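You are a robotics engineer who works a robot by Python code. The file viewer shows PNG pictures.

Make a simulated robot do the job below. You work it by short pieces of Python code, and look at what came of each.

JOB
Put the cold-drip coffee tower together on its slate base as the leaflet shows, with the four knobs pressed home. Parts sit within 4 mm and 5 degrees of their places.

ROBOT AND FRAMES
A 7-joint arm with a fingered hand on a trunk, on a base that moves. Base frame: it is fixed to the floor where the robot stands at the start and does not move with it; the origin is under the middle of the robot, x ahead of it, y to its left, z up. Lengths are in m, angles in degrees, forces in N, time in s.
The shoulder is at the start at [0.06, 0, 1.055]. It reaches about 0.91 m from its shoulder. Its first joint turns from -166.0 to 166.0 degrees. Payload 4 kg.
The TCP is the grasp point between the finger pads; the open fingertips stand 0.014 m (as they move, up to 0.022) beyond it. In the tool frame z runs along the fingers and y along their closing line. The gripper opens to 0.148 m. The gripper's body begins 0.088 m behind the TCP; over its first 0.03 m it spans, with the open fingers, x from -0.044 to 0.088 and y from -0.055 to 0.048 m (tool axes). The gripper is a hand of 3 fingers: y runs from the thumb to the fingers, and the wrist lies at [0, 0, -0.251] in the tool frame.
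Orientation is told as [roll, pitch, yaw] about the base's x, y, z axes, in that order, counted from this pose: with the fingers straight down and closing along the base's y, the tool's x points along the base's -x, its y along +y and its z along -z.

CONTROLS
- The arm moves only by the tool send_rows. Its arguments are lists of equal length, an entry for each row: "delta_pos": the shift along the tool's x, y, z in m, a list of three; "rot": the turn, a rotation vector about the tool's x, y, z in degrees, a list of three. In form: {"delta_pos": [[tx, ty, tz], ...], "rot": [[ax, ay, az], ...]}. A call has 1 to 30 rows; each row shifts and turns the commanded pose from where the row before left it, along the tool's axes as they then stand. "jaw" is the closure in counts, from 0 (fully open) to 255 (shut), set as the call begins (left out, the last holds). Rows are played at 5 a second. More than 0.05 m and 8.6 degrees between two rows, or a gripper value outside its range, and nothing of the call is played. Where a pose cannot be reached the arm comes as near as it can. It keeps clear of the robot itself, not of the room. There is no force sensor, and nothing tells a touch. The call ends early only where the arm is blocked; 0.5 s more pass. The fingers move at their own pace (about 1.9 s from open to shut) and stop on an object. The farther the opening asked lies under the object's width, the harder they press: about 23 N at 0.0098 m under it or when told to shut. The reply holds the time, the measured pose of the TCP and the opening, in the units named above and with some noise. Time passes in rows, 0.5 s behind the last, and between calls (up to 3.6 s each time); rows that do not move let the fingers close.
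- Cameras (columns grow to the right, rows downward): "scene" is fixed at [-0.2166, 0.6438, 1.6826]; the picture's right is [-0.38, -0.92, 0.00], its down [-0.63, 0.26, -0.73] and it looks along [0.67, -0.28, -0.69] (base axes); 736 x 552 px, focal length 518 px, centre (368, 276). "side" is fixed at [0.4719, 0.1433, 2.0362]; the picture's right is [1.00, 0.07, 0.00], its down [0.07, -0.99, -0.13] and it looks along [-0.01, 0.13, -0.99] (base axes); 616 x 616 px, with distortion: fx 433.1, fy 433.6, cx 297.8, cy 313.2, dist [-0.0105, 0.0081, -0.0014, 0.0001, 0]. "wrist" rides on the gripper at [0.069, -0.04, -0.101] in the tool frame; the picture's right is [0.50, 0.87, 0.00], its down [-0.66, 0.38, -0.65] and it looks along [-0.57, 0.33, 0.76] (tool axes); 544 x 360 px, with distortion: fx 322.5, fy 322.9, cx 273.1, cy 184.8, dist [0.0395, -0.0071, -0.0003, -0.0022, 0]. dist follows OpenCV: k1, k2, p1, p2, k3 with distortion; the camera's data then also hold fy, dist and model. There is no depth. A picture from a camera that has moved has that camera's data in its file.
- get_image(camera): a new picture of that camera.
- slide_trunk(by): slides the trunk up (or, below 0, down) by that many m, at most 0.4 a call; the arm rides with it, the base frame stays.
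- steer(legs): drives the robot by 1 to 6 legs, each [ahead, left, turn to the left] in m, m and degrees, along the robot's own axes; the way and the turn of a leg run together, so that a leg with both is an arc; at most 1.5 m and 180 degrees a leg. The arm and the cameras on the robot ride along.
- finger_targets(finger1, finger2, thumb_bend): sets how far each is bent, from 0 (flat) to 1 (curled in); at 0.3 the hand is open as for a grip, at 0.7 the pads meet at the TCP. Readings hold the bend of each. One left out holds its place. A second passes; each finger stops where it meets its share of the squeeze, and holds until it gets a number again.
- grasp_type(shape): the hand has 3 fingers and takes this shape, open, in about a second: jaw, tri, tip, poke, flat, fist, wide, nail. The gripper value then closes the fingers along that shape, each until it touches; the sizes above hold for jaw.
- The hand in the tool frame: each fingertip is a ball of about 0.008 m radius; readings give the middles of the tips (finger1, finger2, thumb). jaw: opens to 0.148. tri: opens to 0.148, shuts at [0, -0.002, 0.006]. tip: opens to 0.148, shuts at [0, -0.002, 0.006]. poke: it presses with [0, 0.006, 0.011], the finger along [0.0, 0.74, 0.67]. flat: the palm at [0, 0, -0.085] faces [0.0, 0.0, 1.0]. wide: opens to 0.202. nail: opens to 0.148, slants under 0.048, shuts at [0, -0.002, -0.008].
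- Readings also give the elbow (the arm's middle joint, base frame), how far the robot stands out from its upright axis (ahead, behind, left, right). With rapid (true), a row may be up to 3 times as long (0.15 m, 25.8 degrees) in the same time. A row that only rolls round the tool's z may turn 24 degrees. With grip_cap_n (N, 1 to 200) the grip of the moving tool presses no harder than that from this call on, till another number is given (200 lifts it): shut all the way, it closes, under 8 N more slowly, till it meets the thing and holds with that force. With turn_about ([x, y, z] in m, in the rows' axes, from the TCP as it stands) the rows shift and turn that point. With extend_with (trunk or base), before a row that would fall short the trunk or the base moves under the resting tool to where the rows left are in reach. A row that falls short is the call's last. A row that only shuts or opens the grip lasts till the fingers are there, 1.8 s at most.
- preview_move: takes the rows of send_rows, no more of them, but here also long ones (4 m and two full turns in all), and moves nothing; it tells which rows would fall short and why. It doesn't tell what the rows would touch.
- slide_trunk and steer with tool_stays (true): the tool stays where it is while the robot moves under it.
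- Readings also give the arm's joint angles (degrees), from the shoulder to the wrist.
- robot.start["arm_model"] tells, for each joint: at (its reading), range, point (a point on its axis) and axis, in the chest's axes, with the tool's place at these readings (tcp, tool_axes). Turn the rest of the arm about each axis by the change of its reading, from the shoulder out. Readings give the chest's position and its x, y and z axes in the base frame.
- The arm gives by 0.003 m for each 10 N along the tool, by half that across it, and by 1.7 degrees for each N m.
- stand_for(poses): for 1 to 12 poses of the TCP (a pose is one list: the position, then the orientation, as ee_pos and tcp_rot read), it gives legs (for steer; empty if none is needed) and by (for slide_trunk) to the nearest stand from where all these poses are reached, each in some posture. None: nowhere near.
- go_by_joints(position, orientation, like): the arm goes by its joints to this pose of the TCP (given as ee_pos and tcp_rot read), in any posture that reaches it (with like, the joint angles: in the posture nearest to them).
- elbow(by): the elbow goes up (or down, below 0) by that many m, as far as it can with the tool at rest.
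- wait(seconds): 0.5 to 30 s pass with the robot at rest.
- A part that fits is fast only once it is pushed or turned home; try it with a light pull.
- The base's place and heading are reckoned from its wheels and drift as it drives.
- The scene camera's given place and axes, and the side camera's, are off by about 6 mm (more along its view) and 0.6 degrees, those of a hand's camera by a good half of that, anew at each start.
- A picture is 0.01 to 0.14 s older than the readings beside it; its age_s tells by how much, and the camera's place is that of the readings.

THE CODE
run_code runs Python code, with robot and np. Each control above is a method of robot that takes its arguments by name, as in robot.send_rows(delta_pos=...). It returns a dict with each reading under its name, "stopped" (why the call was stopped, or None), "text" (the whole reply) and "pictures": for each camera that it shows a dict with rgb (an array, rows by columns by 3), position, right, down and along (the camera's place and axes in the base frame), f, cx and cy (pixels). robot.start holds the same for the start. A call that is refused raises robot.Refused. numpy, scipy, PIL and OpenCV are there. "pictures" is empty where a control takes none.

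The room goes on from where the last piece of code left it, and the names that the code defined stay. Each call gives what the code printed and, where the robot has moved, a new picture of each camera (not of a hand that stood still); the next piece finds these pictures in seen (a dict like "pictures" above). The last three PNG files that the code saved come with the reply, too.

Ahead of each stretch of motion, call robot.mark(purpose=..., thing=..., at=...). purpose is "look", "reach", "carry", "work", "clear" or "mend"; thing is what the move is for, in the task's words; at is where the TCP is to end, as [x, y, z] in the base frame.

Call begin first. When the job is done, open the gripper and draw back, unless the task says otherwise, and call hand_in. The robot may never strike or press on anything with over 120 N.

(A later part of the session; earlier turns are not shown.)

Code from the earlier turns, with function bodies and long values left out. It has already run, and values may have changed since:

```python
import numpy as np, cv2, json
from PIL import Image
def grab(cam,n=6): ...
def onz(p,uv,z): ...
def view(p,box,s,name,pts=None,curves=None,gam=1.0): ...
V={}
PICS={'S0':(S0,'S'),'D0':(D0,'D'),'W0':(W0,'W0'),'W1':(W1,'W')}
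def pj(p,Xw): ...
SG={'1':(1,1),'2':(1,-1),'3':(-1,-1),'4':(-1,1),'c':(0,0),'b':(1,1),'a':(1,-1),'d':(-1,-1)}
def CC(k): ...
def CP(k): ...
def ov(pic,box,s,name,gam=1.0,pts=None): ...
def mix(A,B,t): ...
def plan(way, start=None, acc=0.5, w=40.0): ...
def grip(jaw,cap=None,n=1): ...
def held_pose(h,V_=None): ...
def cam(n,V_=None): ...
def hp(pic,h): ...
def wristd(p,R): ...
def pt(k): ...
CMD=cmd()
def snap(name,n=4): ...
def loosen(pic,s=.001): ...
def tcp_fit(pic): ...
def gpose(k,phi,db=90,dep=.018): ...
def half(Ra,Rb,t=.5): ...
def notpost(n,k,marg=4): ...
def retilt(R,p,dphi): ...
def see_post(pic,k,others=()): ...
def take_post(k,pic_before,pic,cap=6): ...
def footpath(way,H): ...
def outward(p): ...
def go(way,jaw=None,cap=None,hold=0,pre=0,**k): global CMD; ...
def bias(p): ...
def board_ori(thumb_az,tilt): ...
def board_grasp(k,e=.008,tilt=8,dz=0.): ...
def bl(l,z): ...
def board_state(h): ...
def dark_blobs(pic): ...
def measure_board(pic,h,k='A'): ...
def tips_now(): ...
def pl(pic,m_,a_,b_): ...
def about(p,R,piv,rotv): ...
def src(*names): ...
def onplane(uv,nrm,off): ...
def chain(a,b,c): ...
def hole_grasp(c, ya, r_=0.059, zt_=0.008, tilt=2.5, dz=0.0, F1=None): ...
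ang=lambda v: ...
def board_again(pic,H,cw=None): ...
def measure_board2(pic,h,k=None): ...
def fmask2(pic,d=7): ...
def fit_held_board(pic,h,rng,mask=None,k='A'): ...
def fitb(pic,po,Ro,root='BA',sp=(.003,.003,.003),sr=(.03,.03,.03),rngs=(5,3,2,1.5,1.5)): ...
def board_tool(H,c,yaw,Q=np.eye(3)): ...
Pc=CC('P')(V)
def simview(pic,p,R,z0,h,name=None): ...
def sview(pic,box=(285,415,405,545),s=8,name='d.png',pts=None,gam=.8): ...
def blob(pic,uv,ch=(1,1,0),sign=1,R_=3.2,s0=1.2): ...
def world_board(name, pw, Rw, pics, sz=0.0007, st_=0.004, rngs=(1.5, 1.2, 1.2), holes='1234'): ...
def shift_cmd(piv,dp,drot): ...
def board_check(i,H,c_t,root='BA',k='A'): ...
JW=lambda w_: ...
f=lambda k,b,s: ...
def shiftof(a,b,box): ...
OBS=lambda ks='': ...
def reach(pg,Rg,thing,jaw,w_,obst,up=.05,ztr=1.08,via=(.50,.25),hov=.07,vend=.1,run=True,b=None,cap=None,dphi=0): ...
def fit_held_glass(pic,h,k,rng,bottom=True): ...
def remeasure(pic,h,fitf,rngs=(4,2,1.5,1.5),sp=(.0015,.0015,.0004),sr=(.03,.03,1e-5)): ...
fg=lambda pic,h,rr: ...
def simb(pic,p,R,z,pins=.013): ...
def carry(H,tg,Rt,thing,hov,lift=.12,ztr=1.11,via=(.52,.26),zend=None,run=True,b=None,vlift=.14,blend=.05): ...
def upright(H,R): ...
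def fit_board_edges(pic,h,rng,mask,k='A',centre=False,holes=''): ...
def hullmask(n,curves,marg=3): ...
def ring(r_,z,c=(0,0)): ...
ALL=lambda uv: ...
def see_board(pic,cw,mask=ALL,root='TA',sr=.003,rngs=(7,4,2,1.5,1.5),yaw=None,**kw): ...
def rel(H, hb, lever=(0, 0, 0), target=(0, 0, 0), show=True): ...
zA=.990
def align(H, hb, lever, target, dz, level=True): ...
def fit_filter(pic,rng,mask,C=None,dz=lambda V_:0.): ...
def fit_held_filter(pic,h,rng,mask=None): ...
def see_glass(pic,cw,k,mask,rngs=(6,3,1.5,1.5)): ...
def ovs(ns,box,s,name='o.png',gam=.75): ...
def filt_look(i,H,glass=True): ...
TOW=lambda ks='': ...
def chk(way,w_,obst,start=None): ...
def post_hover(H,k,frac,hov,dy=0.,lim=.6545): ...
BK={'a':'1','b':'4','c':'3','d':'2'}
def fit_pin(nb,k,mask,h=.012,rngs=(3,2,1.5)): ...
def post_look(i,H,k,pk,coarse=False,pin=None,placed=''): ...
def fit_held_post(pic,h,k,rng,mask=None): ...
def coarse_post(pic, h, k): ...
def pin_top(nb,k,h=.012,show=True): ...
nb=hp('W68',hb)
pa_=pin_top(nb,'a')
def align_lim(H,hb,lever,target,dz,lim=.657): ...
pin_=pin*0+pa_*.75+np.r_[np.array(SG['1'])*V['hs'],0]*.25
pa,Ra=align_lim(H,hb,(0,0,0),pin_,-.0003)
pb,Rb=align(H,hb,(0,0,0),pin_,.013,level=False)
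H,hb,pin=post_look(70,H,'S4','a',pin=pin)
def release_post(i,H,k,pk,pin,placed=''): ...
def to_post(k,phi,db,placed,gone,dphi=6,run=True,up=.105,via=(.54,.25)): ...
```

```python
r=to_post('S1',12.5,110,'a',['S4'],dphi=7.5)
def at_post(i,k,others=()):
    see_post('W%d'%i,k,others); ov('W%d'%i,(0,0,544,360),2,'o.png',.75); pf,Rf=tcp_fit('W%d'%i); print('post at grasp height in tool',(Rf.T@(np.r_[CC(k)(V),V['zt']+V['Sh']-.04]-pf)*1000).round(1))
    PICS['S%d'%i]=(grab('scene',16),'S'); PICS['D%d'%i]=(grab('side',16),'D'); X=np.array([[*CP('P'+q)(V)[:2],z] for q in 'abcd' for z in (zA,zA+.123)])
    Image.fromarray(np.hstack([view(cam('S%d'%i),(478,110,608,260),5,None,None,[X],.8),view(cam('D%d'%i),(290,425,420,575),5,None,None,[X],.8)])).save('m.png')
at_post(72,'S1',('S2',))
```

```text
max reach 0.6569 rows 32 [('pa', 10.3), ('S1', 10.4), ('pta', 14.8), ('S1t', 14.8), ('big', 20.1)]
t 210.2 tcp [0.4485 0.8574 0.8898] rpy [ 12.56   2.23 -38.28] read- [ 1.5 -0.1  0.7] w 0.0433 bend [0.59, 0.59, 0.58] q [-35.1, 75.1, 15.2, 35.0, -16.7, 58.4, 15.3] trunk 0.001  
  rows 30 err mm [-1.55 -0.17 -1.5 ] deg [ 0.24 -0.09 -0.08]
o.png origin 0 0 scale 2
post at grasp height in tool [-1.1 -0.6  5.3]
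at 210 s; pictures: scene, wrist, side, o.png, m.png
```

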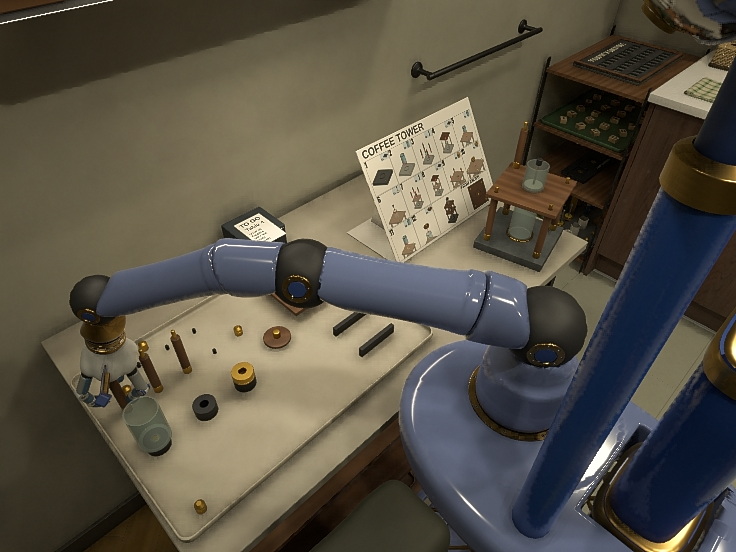

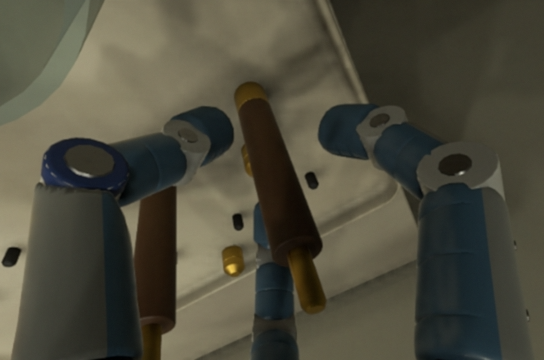

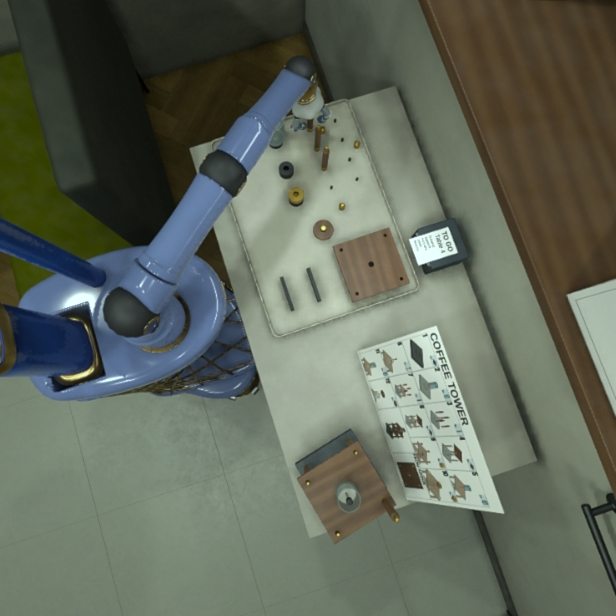

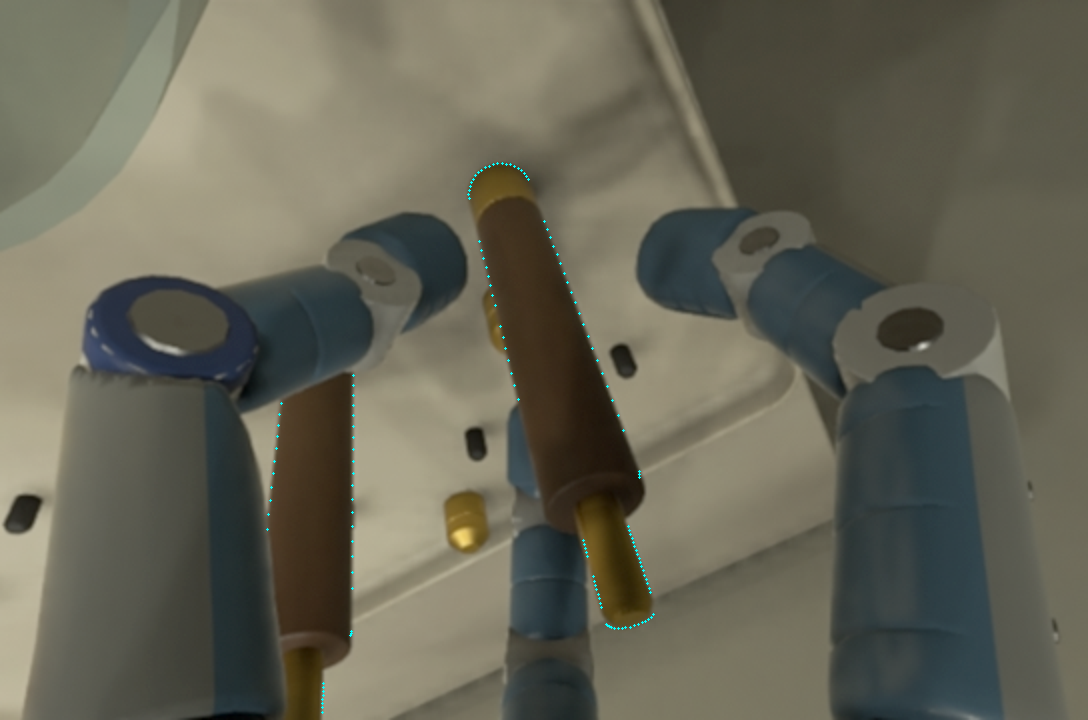

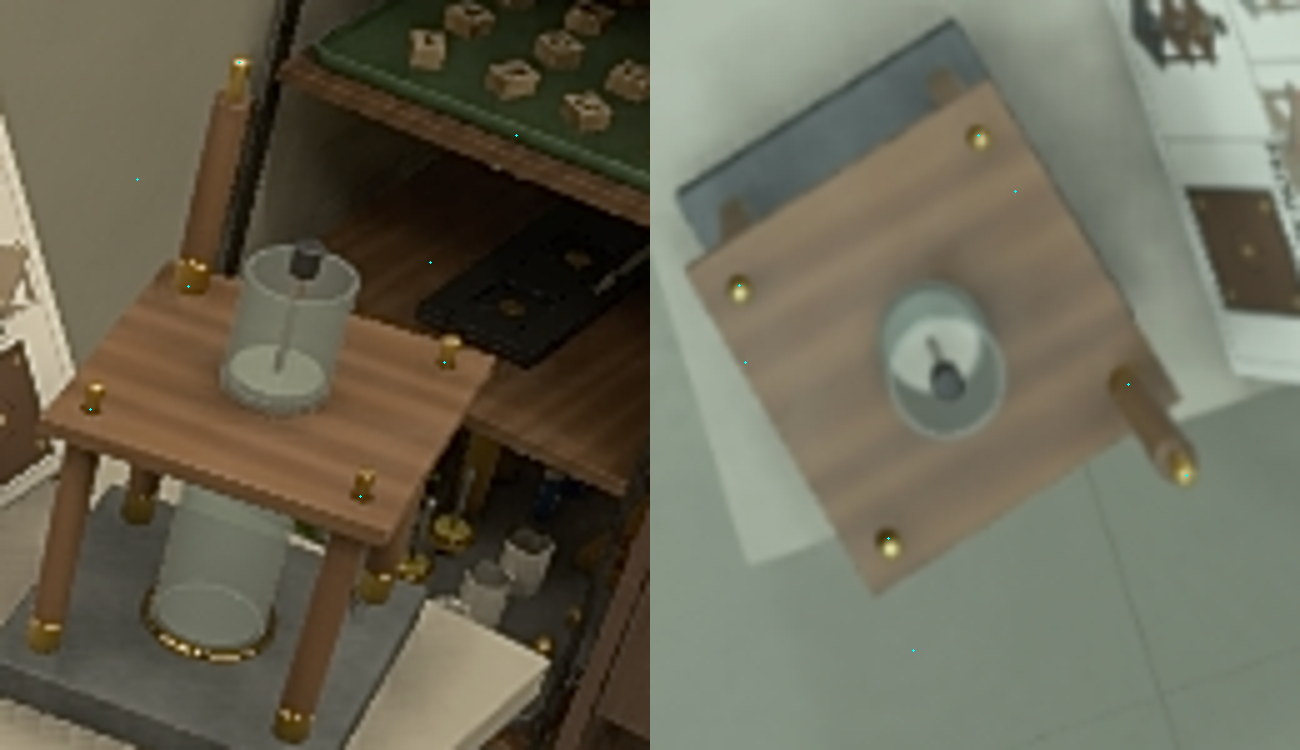

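```python
H,n=take_post('S1','W72','W73',cap=6)
def post_clear(way,H,obst):
    po,Ro=held_pose(H); out=plan(way,CMD); dense=[mix(out[i],out[i+1],t) for i in range(len(out)-1) for t in (0,.25,.5,.75)]; cl={}
    for p,R in dense:
        Q=p+R@po+np.linspace(0,.1,11)[:,None]*(R@Ro[:,2])
        for k,(xy,r_,zt) in obst.items(): cl[k]=min(cl.get(k,999),round(float(np.hypot(np.maximum(np.linalg.norm(Q[:,:2]-xy,axis=1)-r_-.0087,0),np.maximum(Q[:,2]-zt,0)).min())*1000,1))
    print('held post',sorted(cl.items(),key=lambda x:x[1])[:5]); return cl
Hc,ph_,Rh=post_hover(H,'d',.35,.02); p0,R0=CMD; R1=retilt(R0,p0,4)
way=[(p0+[0,0,.03],R0,.015,.15),(p0+[0,0,.15]-outward(p0)*.004,R1,.04,.2),([.47,.25,1.11],half(R1,Rh),.2,.24),([.50,-.19,ph_[2]+.015],Rh,.06,.24),(ph_+[-.005,.002,.012],Rh,.012,.18),(ph_,Rh,0,.1)]
ob={**TOW('a'),**OBS(['sm','fk','S4','S1'])}; chk(way,.017,ob); post_clear(way,Hc,ob); print(footpath(way,Hc).round(3).tolist())
```

```text
t 211.9 tcp [0.4486 0.8573 0.8901] rpy [ 12.57   2.24 -38.29] read- [ 1.4 -0.1  0.6] w 0.014 bend [0.67, 0.66, 0.66] q [-35.1, 75.0, 15.2, 35.1, -16.7, 58.4, 15.3] trunk 0.001  
  tips [[0.0124, 0.0071, 0.0056], [-0.0137, 0.0081, 0.0065], [-0.0005, -0.0153, 0.0061]]
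S1.98 shift mm [-0.07  1.16 -0.2 ] turn [-0.51 -0.16] angle to tool 13.12 grasp pt [0.8 0.8 6.4]
extra tilt 0 hand tilt 8.5
max reach 0.6513 rows 30 [('big', 24.5), ('S2t', 26.8), ('S2', 28.9), ('glassT', 53.7), ('fknT', 61.1)]
held post [('pind', 21.5), ('S2t', 33.9), ('pinc', 35.4), ('S2', 46.7), ('S3t', 50.0)]
[[0.453, 0.862, 0.826], [0.453, 0.862, 0.839], [0.453, 0.862, 0.871], [0.453, 0.862, 0.91], [0.453, 0.861, 0.95], [0.455, 0.832, 0.979], [0.457, 0.784, 0.985], [0.458, 0.736, 0.99], [0.46, 0.689, 0.996], [0.462, 0.641, 1.001], [0.464, 0.593, 1.006], [0.466, 0.545, 1.012], [0.467, 0.498, 1.017], [0.469, 0.45, 1.022], [0.471, 0.402, 1.027], [0.472, 0.354, 1.032], [0.474, 0.306, 1.035], [0.476, 0.258, 1.038], [0.479, 0.21, 1.04], [0.481, 0.162, 1.041], [0.484, 0.114, 1.042], [0.486, 0.066, 1.042], [0.489, 0.019, 1.041], [0.492, -0.029, 1.041], [0.494, -0.077, 1.04], [0.497, -0.125, 1.039], [0.505, -0.17, 1.039], [0.528, -0.202, 1.037], [0.56, -0.217, 1.036], [0.58, -0.226, 1.032], [0.585, -0.229, 1.023]]
at 212 s; pictures: scene, wrist, side
```

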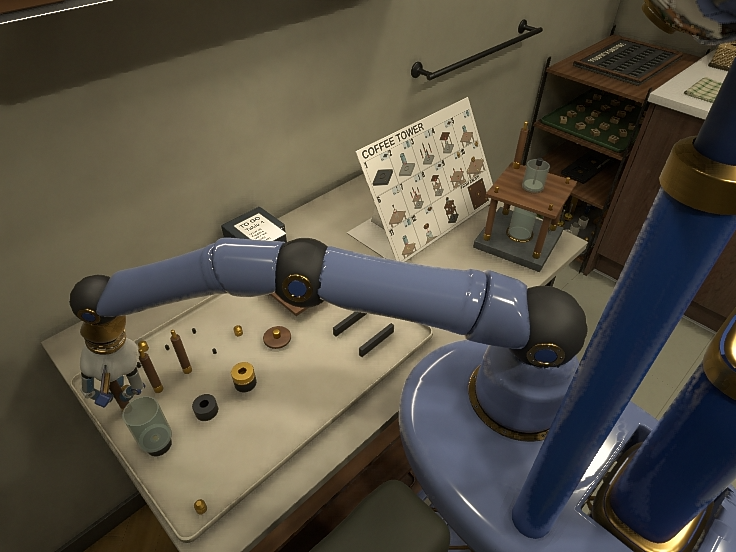

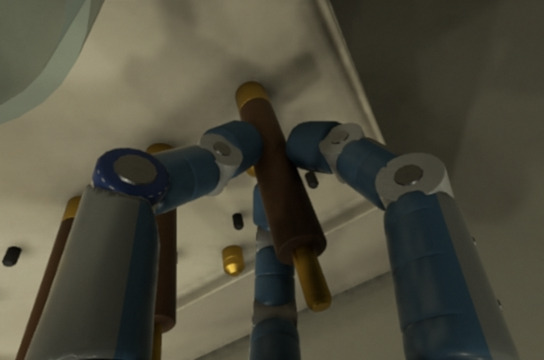

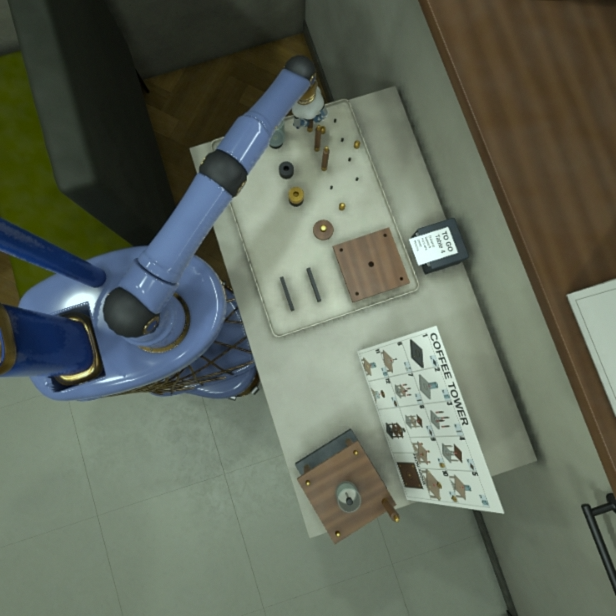

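```python
robot.mark(purpose='carry',thing='short post',at=(ph_-[0,0,.032]).round(4).tolist()); r=go(way)
zA=.9892
H,hb,pin=post_look(74,Hc,'S1','d',coarse=True,placed='a'); pd_=pin_top(hp('W74',hb),'d')
```

```text
t 218.4 tcp [ 0.5831 -0.2279  1.0896] rpy [   8.14    1.69 -144.27] read- [2.7 0.1 0. ] w 0.0169 bend [0.67, 0.66, 0.65] q [58.6, 58.4, -27.3, 34.6, 24.3, 81.9, 2.6] trunk 0.001  
  rows 30 err mm [-1.7  -0.18  0.29] deg [0.14 0.16 0.29]
coarse turn [ 0.  -3.5] 1.08
S1.101 shift mm [ 0.74  0.34 -0.55] turn [0.1  2.58] angle to tool 8.05 grasp pt [0.4 1.6 6.6]
TA.202 world [ 0.5985 -0.1351  0.9904] rot [ 0.04 -0.   -0.01] sd [0.73, 0.83, 1.86, 2.89, 2.85, 1.74]
pin d offset in hole mm [0.57 0.25] h 12.0 pts 9
>> held - target mm [-0.02 -2.64 32.99] lean deg [0.16 0.92]
o.png origin 0 0 scale 2
pin d top blob [253.4  79.7] area 0.61 offset mm [ 0.3  -0.14]
at 218 s; pictures: scene, wrist, side, o.png
```

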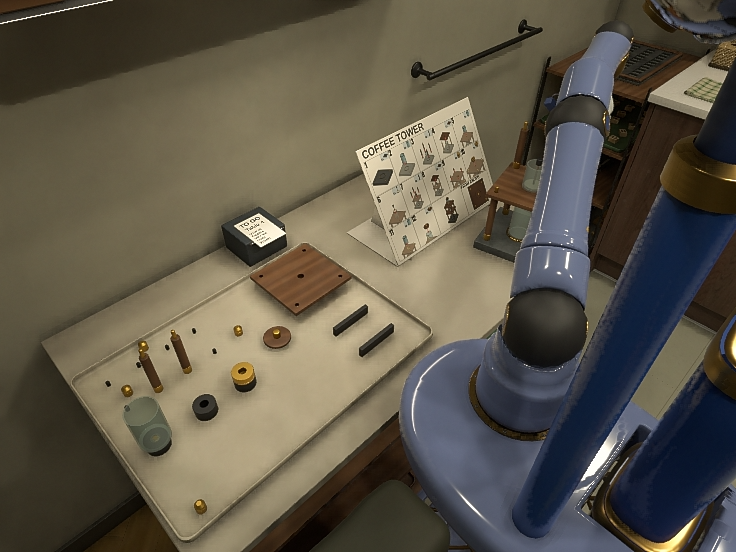

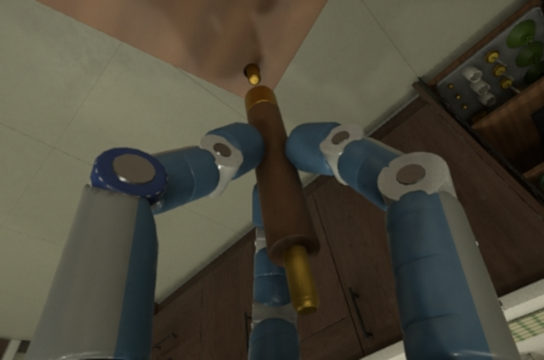

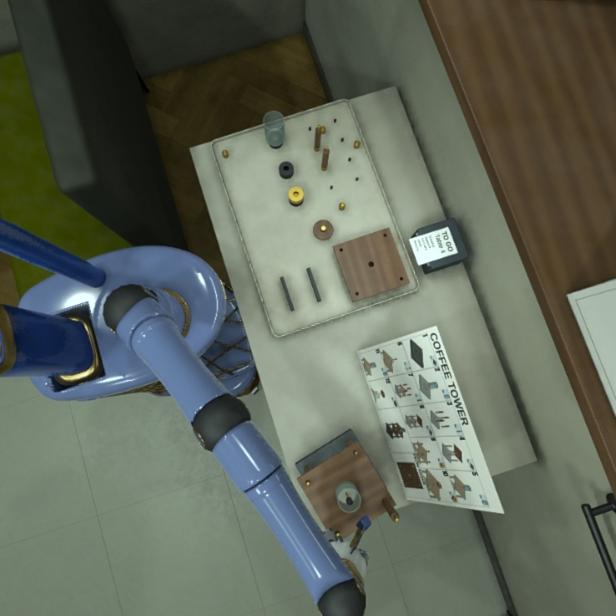

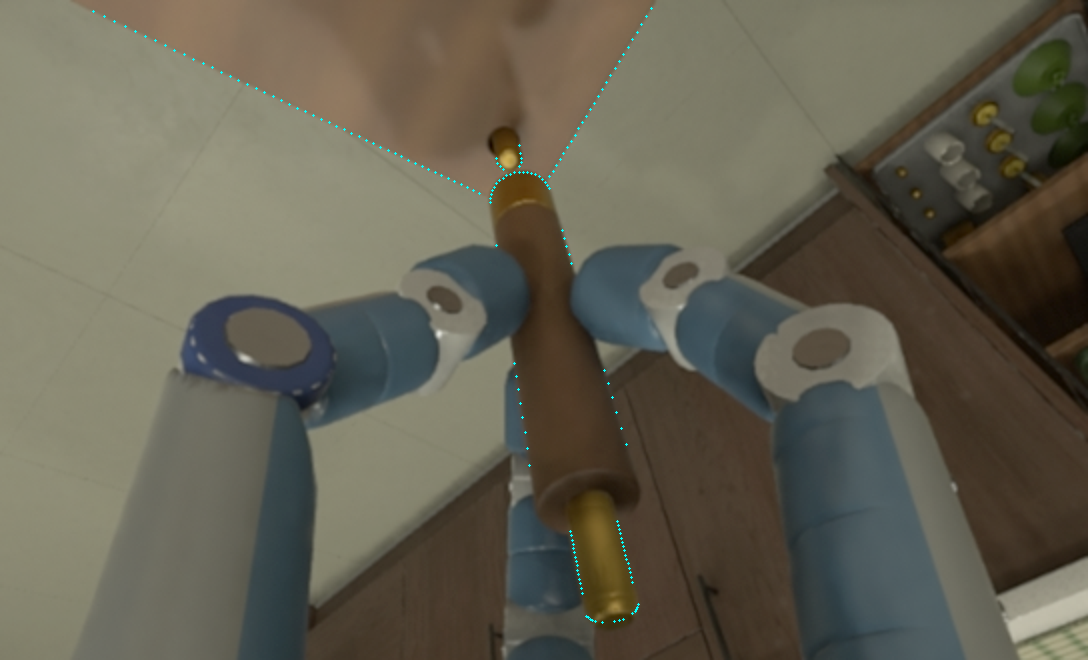

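```python
pin=(pin+pd_)/2
pa,Ra=align_lim(H,hb,(0,0,0),pin,.0155); r=go([(pa,Ra,0,.05)])
H,hb,pin=post_look(75,H,'S1','d',pin=pin,placed='a')
```

```text
t 219.4 tcp [ 0.584  -0.2256  1.072 ] rpy [   7.88    2.11 -144.35] read- [ 1.1 -0.1 -0.8] w 0.0169 bend [0.67, 0.66, 0.65] q [58.0, 58.0, -26.9, 38.7, 24.5, 78.7, 1.8] trunk 0.001  
  rows 3 err mm [-0.39  0.54  0.23] deg [-0.32  0.13  0.22]
S1.104 shift mm [ 0.33 -0.02 -0.04] turn [-0.05  0.65] angle to tool 8.36 grasp pt [0.1 1.8 6.1]
TA.205 world [ 0.5993 -0.1344  0.9901] rot [-0.01  0.   -0.07] sd [0.79, 0.9, 1.84, 2.84, 2.78, 1.64]
>> held - target mm [ 0.76 -0.36 16.16] lean deg [-0.13 -0.64]
o.png origin 0 0 scale 2
at 219 s; pictures: scene, wrist, side, o.png
```

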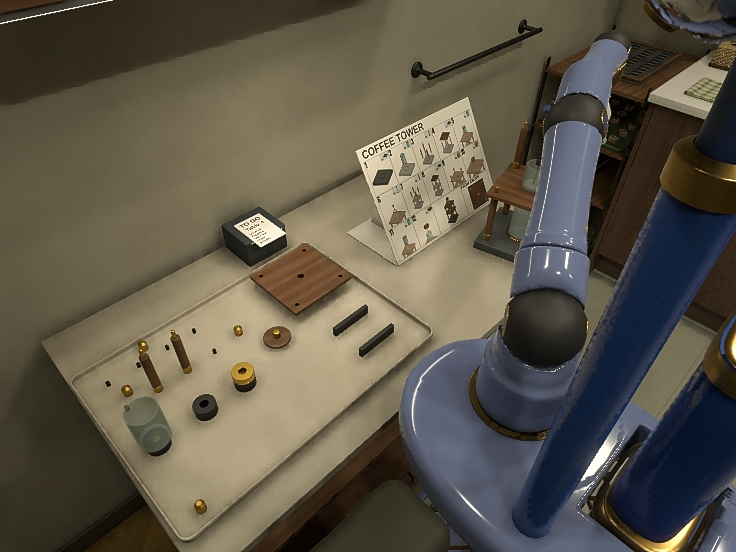

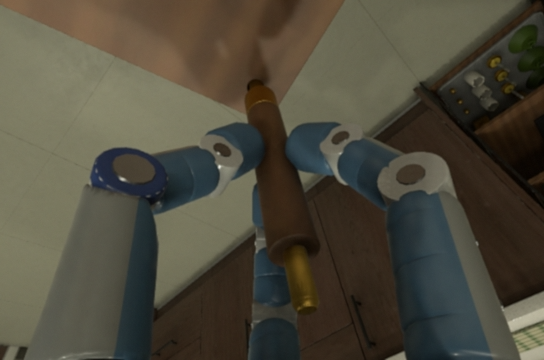

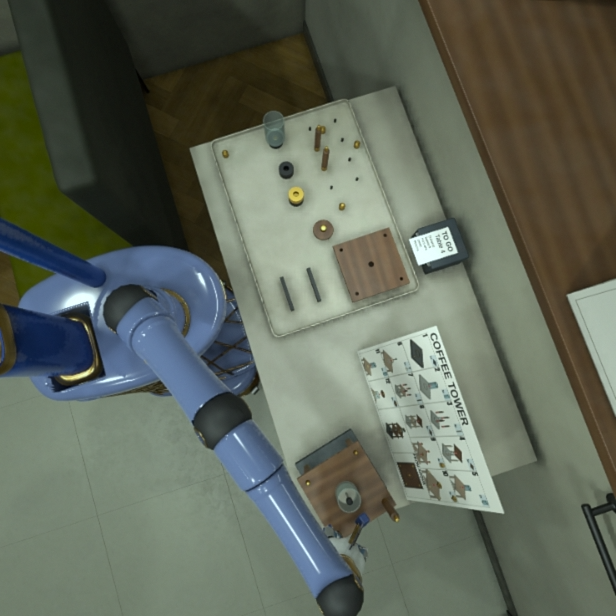

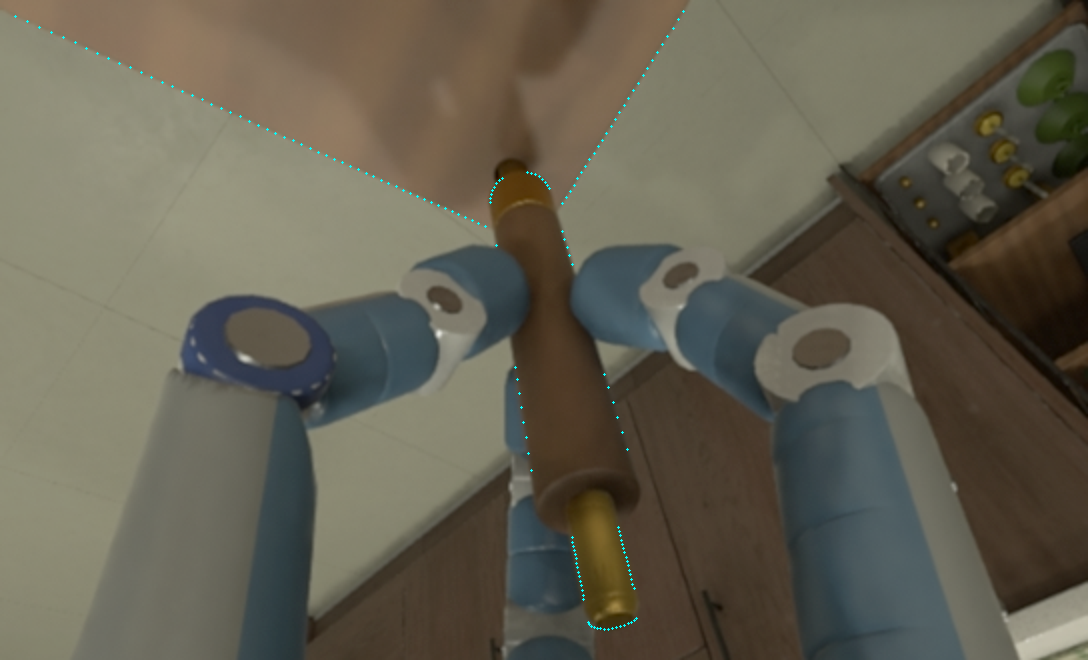

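```python
def post_insert(H,hb,pin,end=0.):
    pb,Rb=align(H,hb,(0,0,0),pin,.0135,level=False); pa,Ra=align(H,hb,(0,0,0),pin,end,level=False); return go([(pb,Rb,.001,.02),(pa,Ra,0,.03)])
r=post_insert(H,hb,pin)
H,hb,pin=post_look(76,H,'S1','d',pin=pin,placed='a')
```

```text
t 220.2 tcp [ 0.5829 -0.2257  1.0568] rpy [   7.99    2.17 -144.26] read- [ 1.5 -1.5 -0.2] w 0.017 bend [0.67, 0.66, 0.65] q [57.4, 57.8, -26.8, 42.0, 24.5, 75.7, 1.0] trunk 0.001  
  rows 3 err mm [-0.72  0.06  1.12] deg [-0.37  0.01  0.3 ]
S1.106 shift mm [0.15 0.08 0.09] turn [0.09 0.42] angle to tool 8.47 grasp pt [0.1 2.  5.9]
TA.207 world [ 0.5992 -0.135   0.9903] rot [0.   0.   0.08] sd [3.0, 1.05, 1.89, 3.0, 2.99, 9.39]
>> held - target mm [-0.04  0.4   0.87] lean deg [-0.33 -1.02]
o.png origin 0 0 scale 2
at 220 s; pictures: scene, wrist, side, o.png
```

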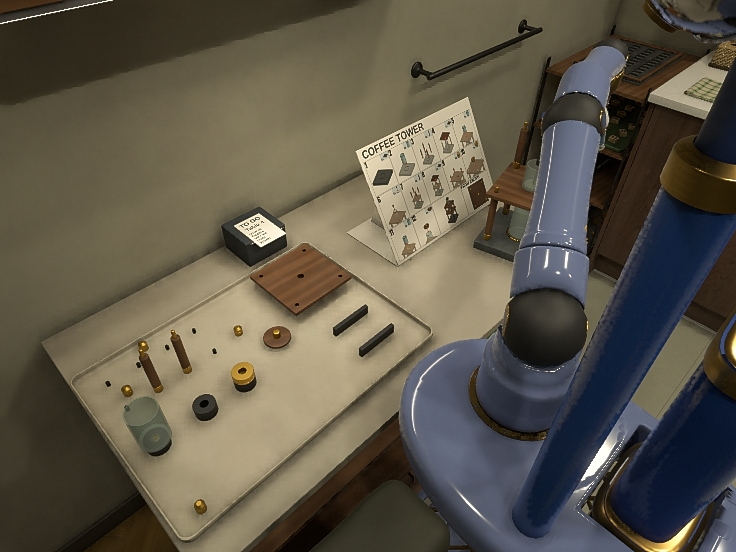

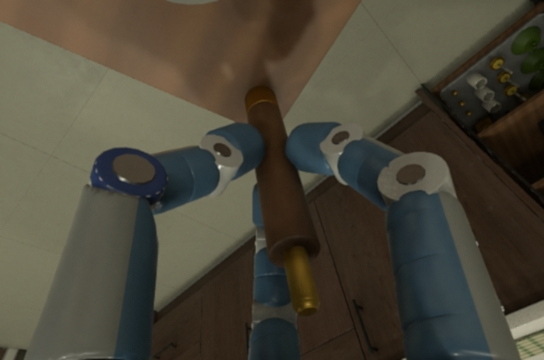

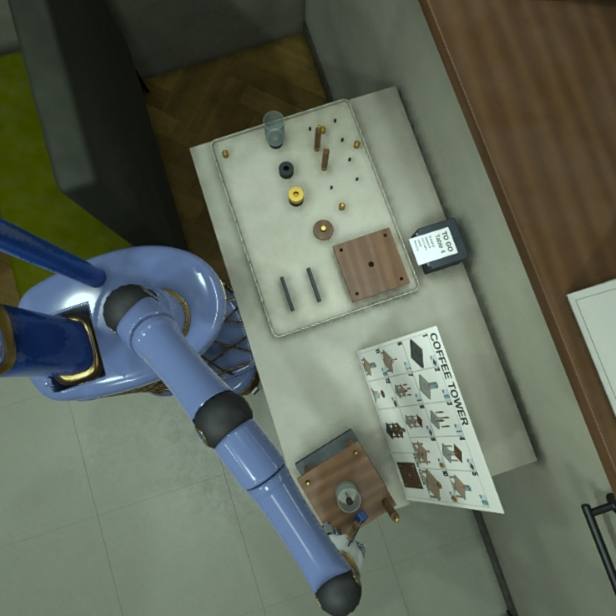

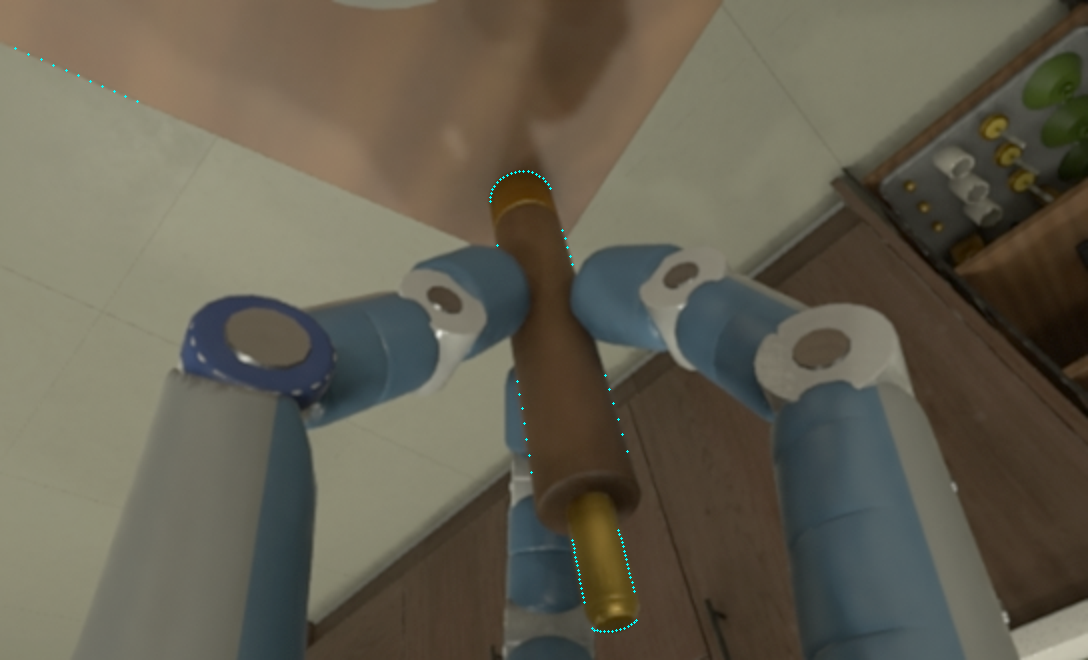

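```python
def hullmask(n,curves,marg=3):
    p=cam(n); X=np.vstack(curves); v=X-p['position']; ok=v@p['along']>.55*np.linalg.norm(v,axis=1)
    if ok.sum()<3: return ALL
    hull=cv2.convexHull(pj(p,X[ok]).astype(np.float32))
    return lambda uv:np.array([cv2.pointPolygonTest(hull,(float(u),float(v_)),True)<-marg for u,v_ in uv],bool)
release_post(77,H,'S1','d',pin,placed='a')
to_post('S3',1,70,'ad',['S4','S1'],dphi=7,run=False)
```

```text
t 221.6 tcp [ 0.5822 -0.2247  1.0556] rpy [   7.74    2.57 -144.33] read- [ 2.1 -1.8 -0.5] w 0.041 bend [0.59, 0.59, 0.59] q [57.7, 57.8, -26.5, 41.9, 24.8, 76.0, 0.9] trunk 0.001  
  tips [[0.0249, 0.015, 0.006], [-0.0252, 0.0142, 0.0061], [-0.0002, -0.0283, 0.0059]]
S1.208 shift mm [-0.77  0.73  0.87] turn [-0.1  -0.95] origin in tool [-2.4 -6.7 64.3] axis in tool deg [2.34 7.79] sd [0.28, 0.03, 0.21, 0.65, 3.38]
TA.209 world [ 0.5991 -0.1339  0.99  ] rot [-0.02  0.   -0.06] sd [0.86, 0.95, 1.81, 2.79, 2.73, 1.76]
>> held - target mm [0.25 0.32 0.85] lean deg [ 0.03 -0.13]
o.png origin 0 0 scale 2
max reach 0.6426 rows 31 [('pd', 11.4), ('S3', 11.8), ('ptd', 16.1), ('S3t', 16.3), ('S2t', 27.6)]
at 222 s; pictures: scene, wrist, side, o.png
```

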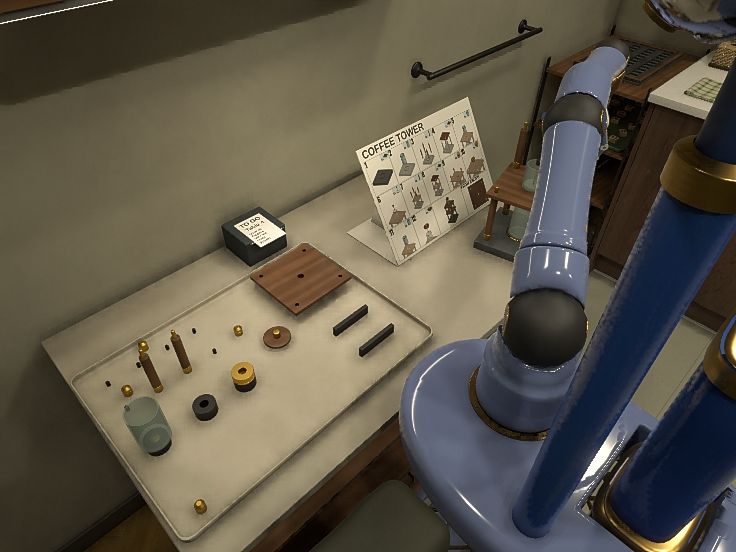

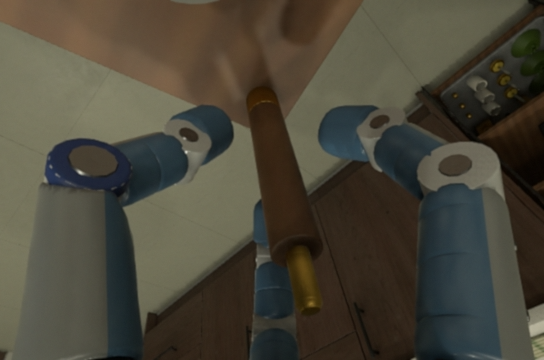

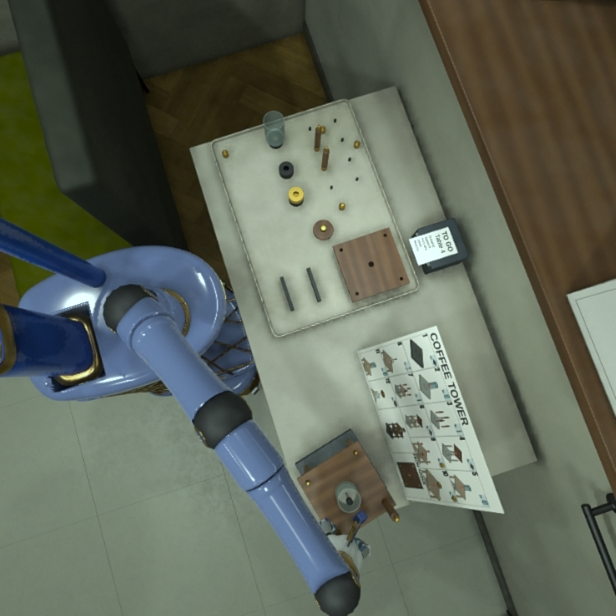

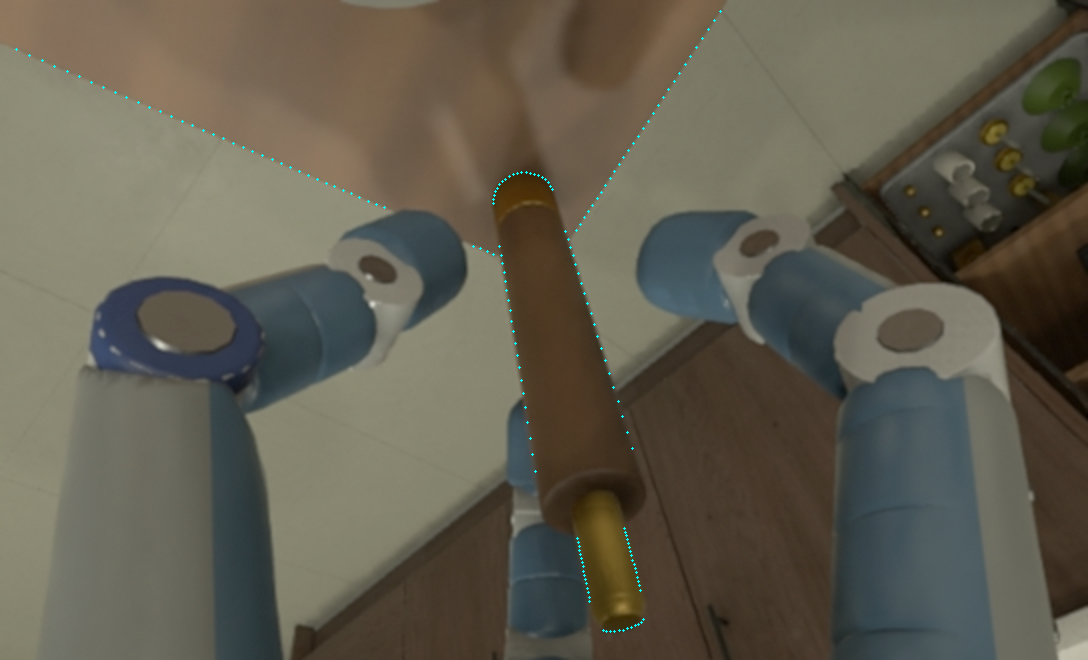

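```python
r=to_post('S3',1,70,'ad',['S4','S1'],dphi=5.5)
at_post(78,'S3',('S2',))
```

```text
max reach 0.6465 rows 31 [('pd', 11.4), ('S3', 11.8), ('ptd', 16.1), ('S3t', 16.3), ('S2t', 27.6)]
t 228.1 tcp [0.4987 0.7389 0.8901] rpy [  0.62   0.84 -87.53] read- [1.6 0.3 0.3] w 0.0411 bend [0.59, 0.59, 0.59] q [-29.7, 66.8, 1.6, 49.8, -1.6, 62.4, 50.6] trunk 0.001  
  rows 30 err mm [-1.67 -0.11 -2.  ] deg [0.07 0.02 0.12]
o.png origin 0 0 scale 2
post at grasp height in tool [-0.8  1.7  6. ]
at 228 s; pictures: scene, wrist, side, o.png, m.png
```

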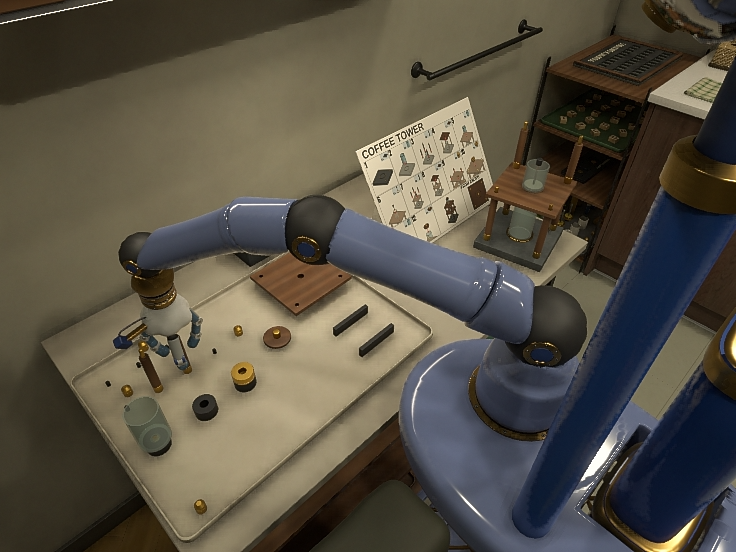

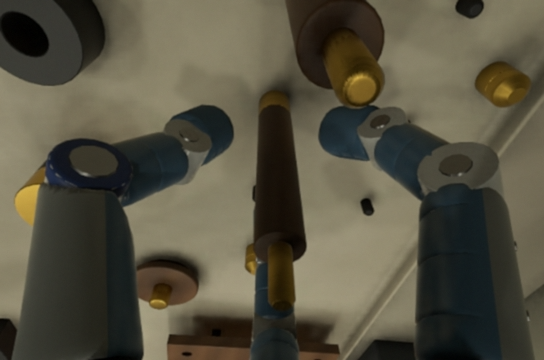

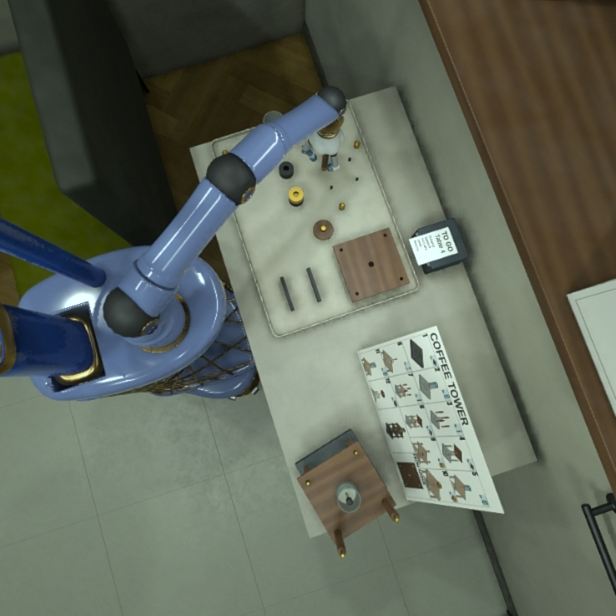

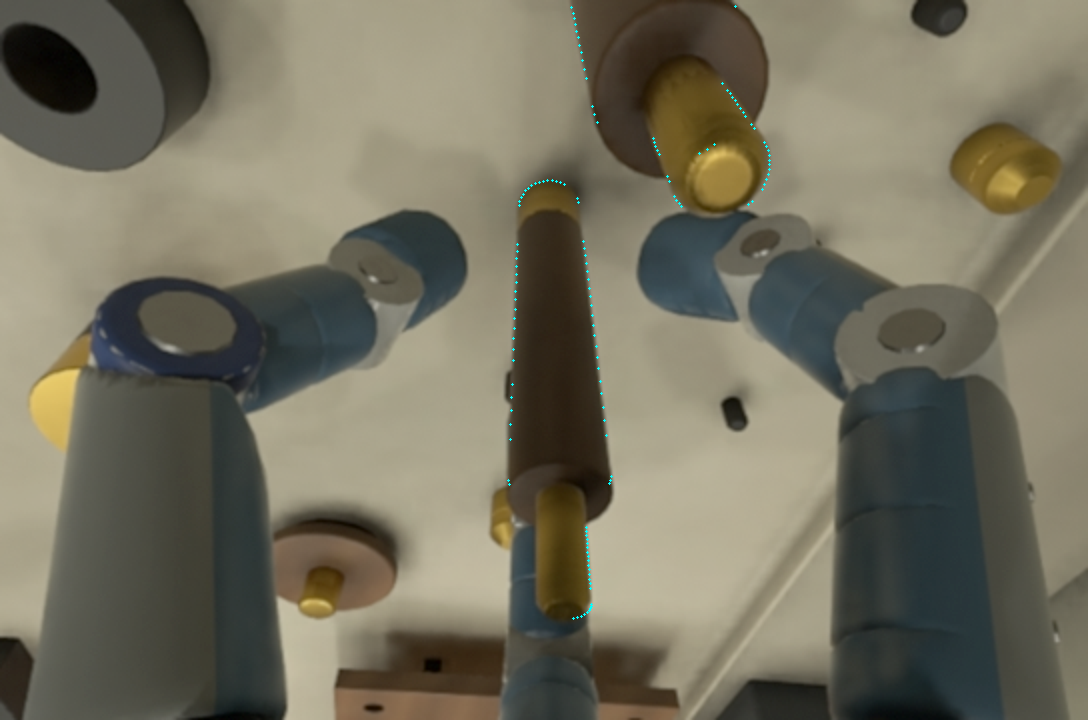

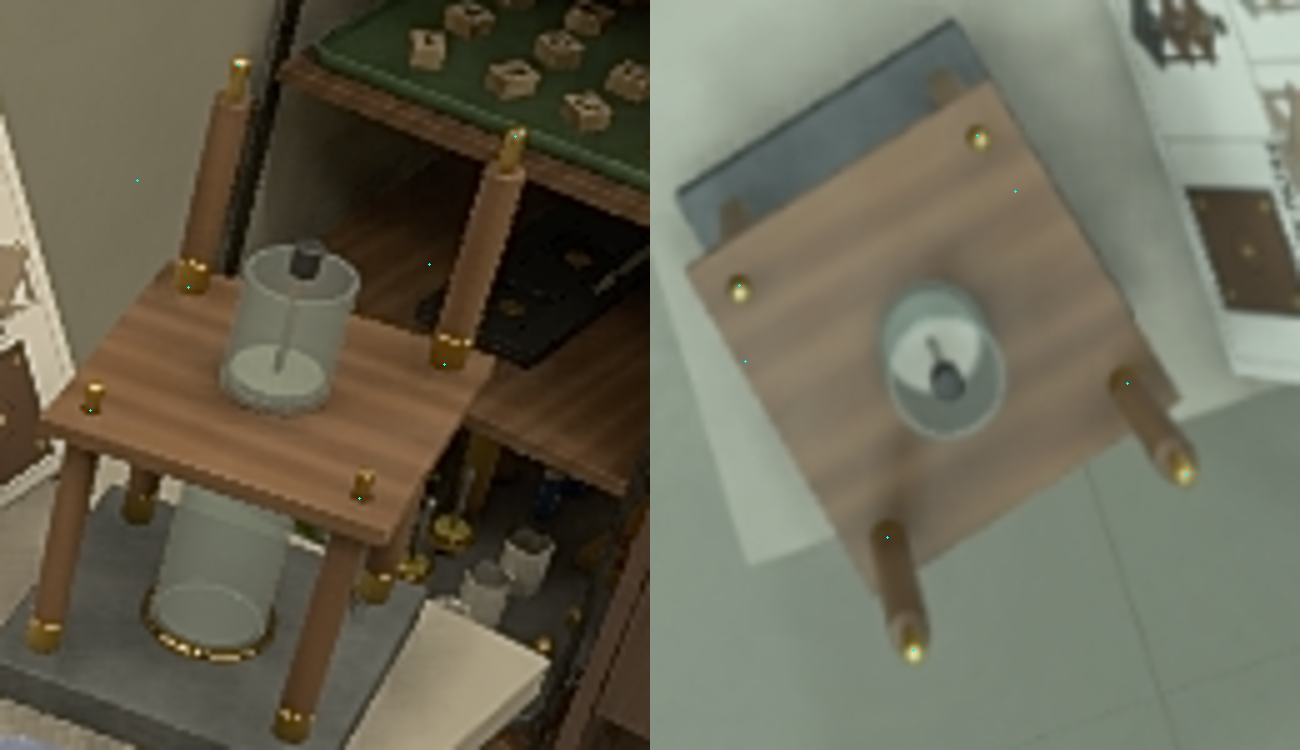

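```python
H,n=take_post('S3','W78','W79',cap=6)
Hc,ph_,Rh=post_hover(H,'b',.35,.02,dy=20); p0,R0=CMD
way=[(p0+[0,0,.13],R0,.05,.15),([.55,.30,1.10],half(R0,Rh),.2,.24),(ph_+[-.004,.015,.02],Rh,.025,.22),(ph_,Rh,0,.1)]
ob={**TOW('ad'),**OBS(['sm','fk','S4','S1','S3'])}; c1=chk(way,.017,ob); c2=post_clear(way,Hc,ob); assert min(c1.values())>10 and min(c2.values())>10
robot.mark(purpose='carry',thing='short post',at=(ph_-[0,0,.032]).round(4).tolist()); r=go(way)
H,hb,pin=post_look(80,Hc,'S3','b',coarse=True,placed='ad'); pd_=pin_top(hp('W80',hb),'b')
```

```text
t 229.6 tcp [0.4988 0.7389 0.8901] rpy [  0.63   0.84 -87.53] read- [1.6 0.3 0.3] w 0.0137 bend [0.65, 0.67, 0.67] q [-29.7, 66.8, 1.6, 49.8, -1.6, 62.4, 50.6] trunk 0.001  
  tips [[0.015, 0.0077, 0.0062], [-0.0128, 0.0069, 0.0057], [0.0002, -0.0122, 0.0049]]
S3.110 shift mm [ 0.86 -0.72  0.  ] turn [0.8  0.88] angle to tool 1.44 grasp pt [-0.8  0.8  6. ]
extra tilt 0 hand tilt 0.9
max reach 0.6333 rows 24 [('S2t', 27.7), ('S2', 30.1), ('glassT', 52.1), ('fknT', 54.8), ('big', 71.1)]
held post [('pinb', 20.8), ('S2', 48.3), ('S2t', 52.8), ('glassT', 59.8), ('fknT', 78.8)]
t 235.0 tcp [ 0.6157 -0.0409  1.0893] rpy [   0.87   -0.03 -148.94] read- [ 1.4  0.1 -0.4] w 0.0125 bend [0.65, 0.67, 0.67] q [38.4, 43.0, -23.2, 62.8, 15.7, 76.4, 21.5] trunk 0.001  
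  rows 24 err mm [-0.5  -0.71 -0.16] deg [0.03 0.07 0.27]
coarse turn [-6.5  0.5] 1.04
S3.113 shift mm [1.19 3.54 0.06] turn [ 4.94 -0.01] angle to tool 2.15 grasp pt [2.7 2.2 6.4]
TA.214 world [ 0.5989 -0.1363  0.9894] rot [-0.05 -0.05 -0.09] sd [0.1, 0.16, 0.42, 2.93, 2.73, 1.25]
Traceback (most recent call last):
  File "code127", line 7, in <module>
    H,hb,pin=post_look(80,Hc,'S3','b',coarse=True,placed='ad'); pd_=pin_top(hp('W80',hb),'b')
             ~~~~~~~~~^^^^^^^^^^^^^^^^^^^^^^^^^^^^^^^^^^^^^^^^
  File "code115", line 17, in post_look
    if pin is None: pin=fit_pin(nb,pk,npm)
                        ~~~~~~~^^^^^^^^^^^
  File "code115", line 8, in fit_pin
    solve(free=[q],keys=[z for z in MEAS if z[0]==nb and z[2] in('pin'+k,'pint'+k)],it=3)
    ~~~~~^^^^^^^^^^^^^^^^^^^^^^^^^^^^^^^^^^^^^^^^^^^^^^^^^^^^^^^^^^^^^^^^^^^^^^^^^^^^^^^^
  File "code11", line 80, in solve
    r=resid(V,keys); off=np.r_[0,np.cumsum([len(x) for x in r])]; r0=np.concatenate(r); J=np.zeros((len(r0),len(fr)))
                                                                     ~~~~~~~~~~~~~~^^^
ValueError: need at least one array to concatenate
at 235 s; pictures: scene, wrist, side
```

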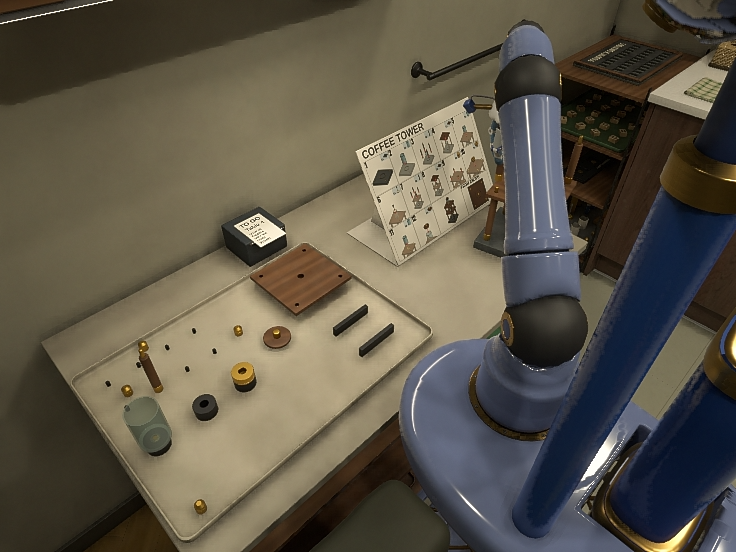

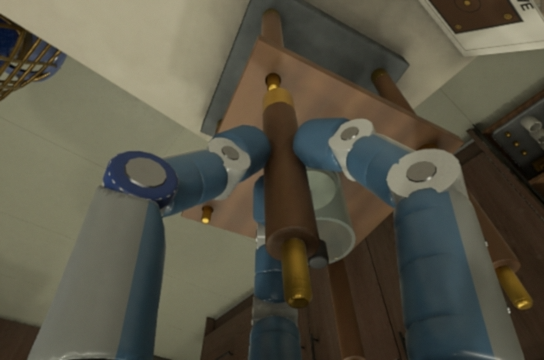

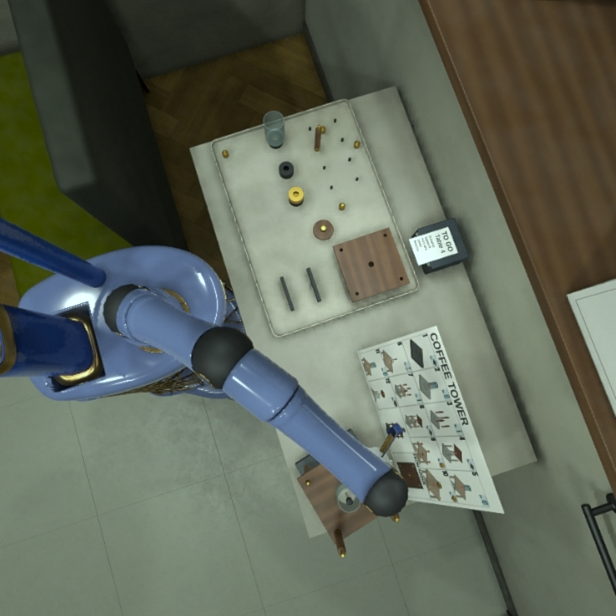

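```python
def post_look(i,H,k,pk,coarse=False,pin=None,placed=''):
    pic='W%d'%i
    if pic not in PICS: snap(pic); loosen(pic)
    if coarse: H=coarse_post(pic,H,k)
    H,n=remeasure(pic,H,lambda p_,h_,rr:fit_held_post(p_,h_,k,rr),(6,4,3,1.5,1.5) if coarse else (3,2,1.5,1.5),sp=(.003,.003,.0004),sr=(.05,.05,1e-5)); npm=notpost(n,k,3)
    ms=[npm,hullmask(pic,[ring(.027,zA,Pc),ring(.027,1.056,Pc)],4)]+[hullmask(pic,[ring(.009,zA,CP('P'+q)(V)),ring(.009,zA+.123,CP('P'+q)(V))],4) for q in placed]
    hb,nb=see_board(pic,np.r_[Pc,zA+.001],lambda uv:np.all([m_(uv) for m_ in ms],0))
    if pin is None: pin=pin_top(nb,pk)*.75+np.r_[np.array(SG[BK[pk]])*V['hs'],0]*.25
    rel(H,hb,(0,0,0),pin); ovs([n,nb],(100,0,480,330),2.6); return H,hb,pin
H,hb,pin=post_look(80,'S3.113','S3','b',placed='ad')
```

```text
S3.216 shift mm [-0.03  0.06  0.54] turn [0.17 0.15] origin in tool [ 0.6  2.1 66.2] axis in tool deg [1.37 1.64] sd [0.17, 0.21, 0.23, 2.45, 2.03]
TA.217 world [ 0.5989 -0.1363  0.9894] rot [-0.05 -0.05 -0.09] sd [0.1, 0.16, 0.42, 2.93, 2.73, 1.25]
pin b top blob [272.3  86.7] area 0.36 offset mm [-1.07  1.2 ]
>> held - target mm [ 2.69 -0.31 33.68] lean deg [1.52 0.09]
o.png origin 100 0 scale 2.6
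at 235 s; pictures: o.png
```

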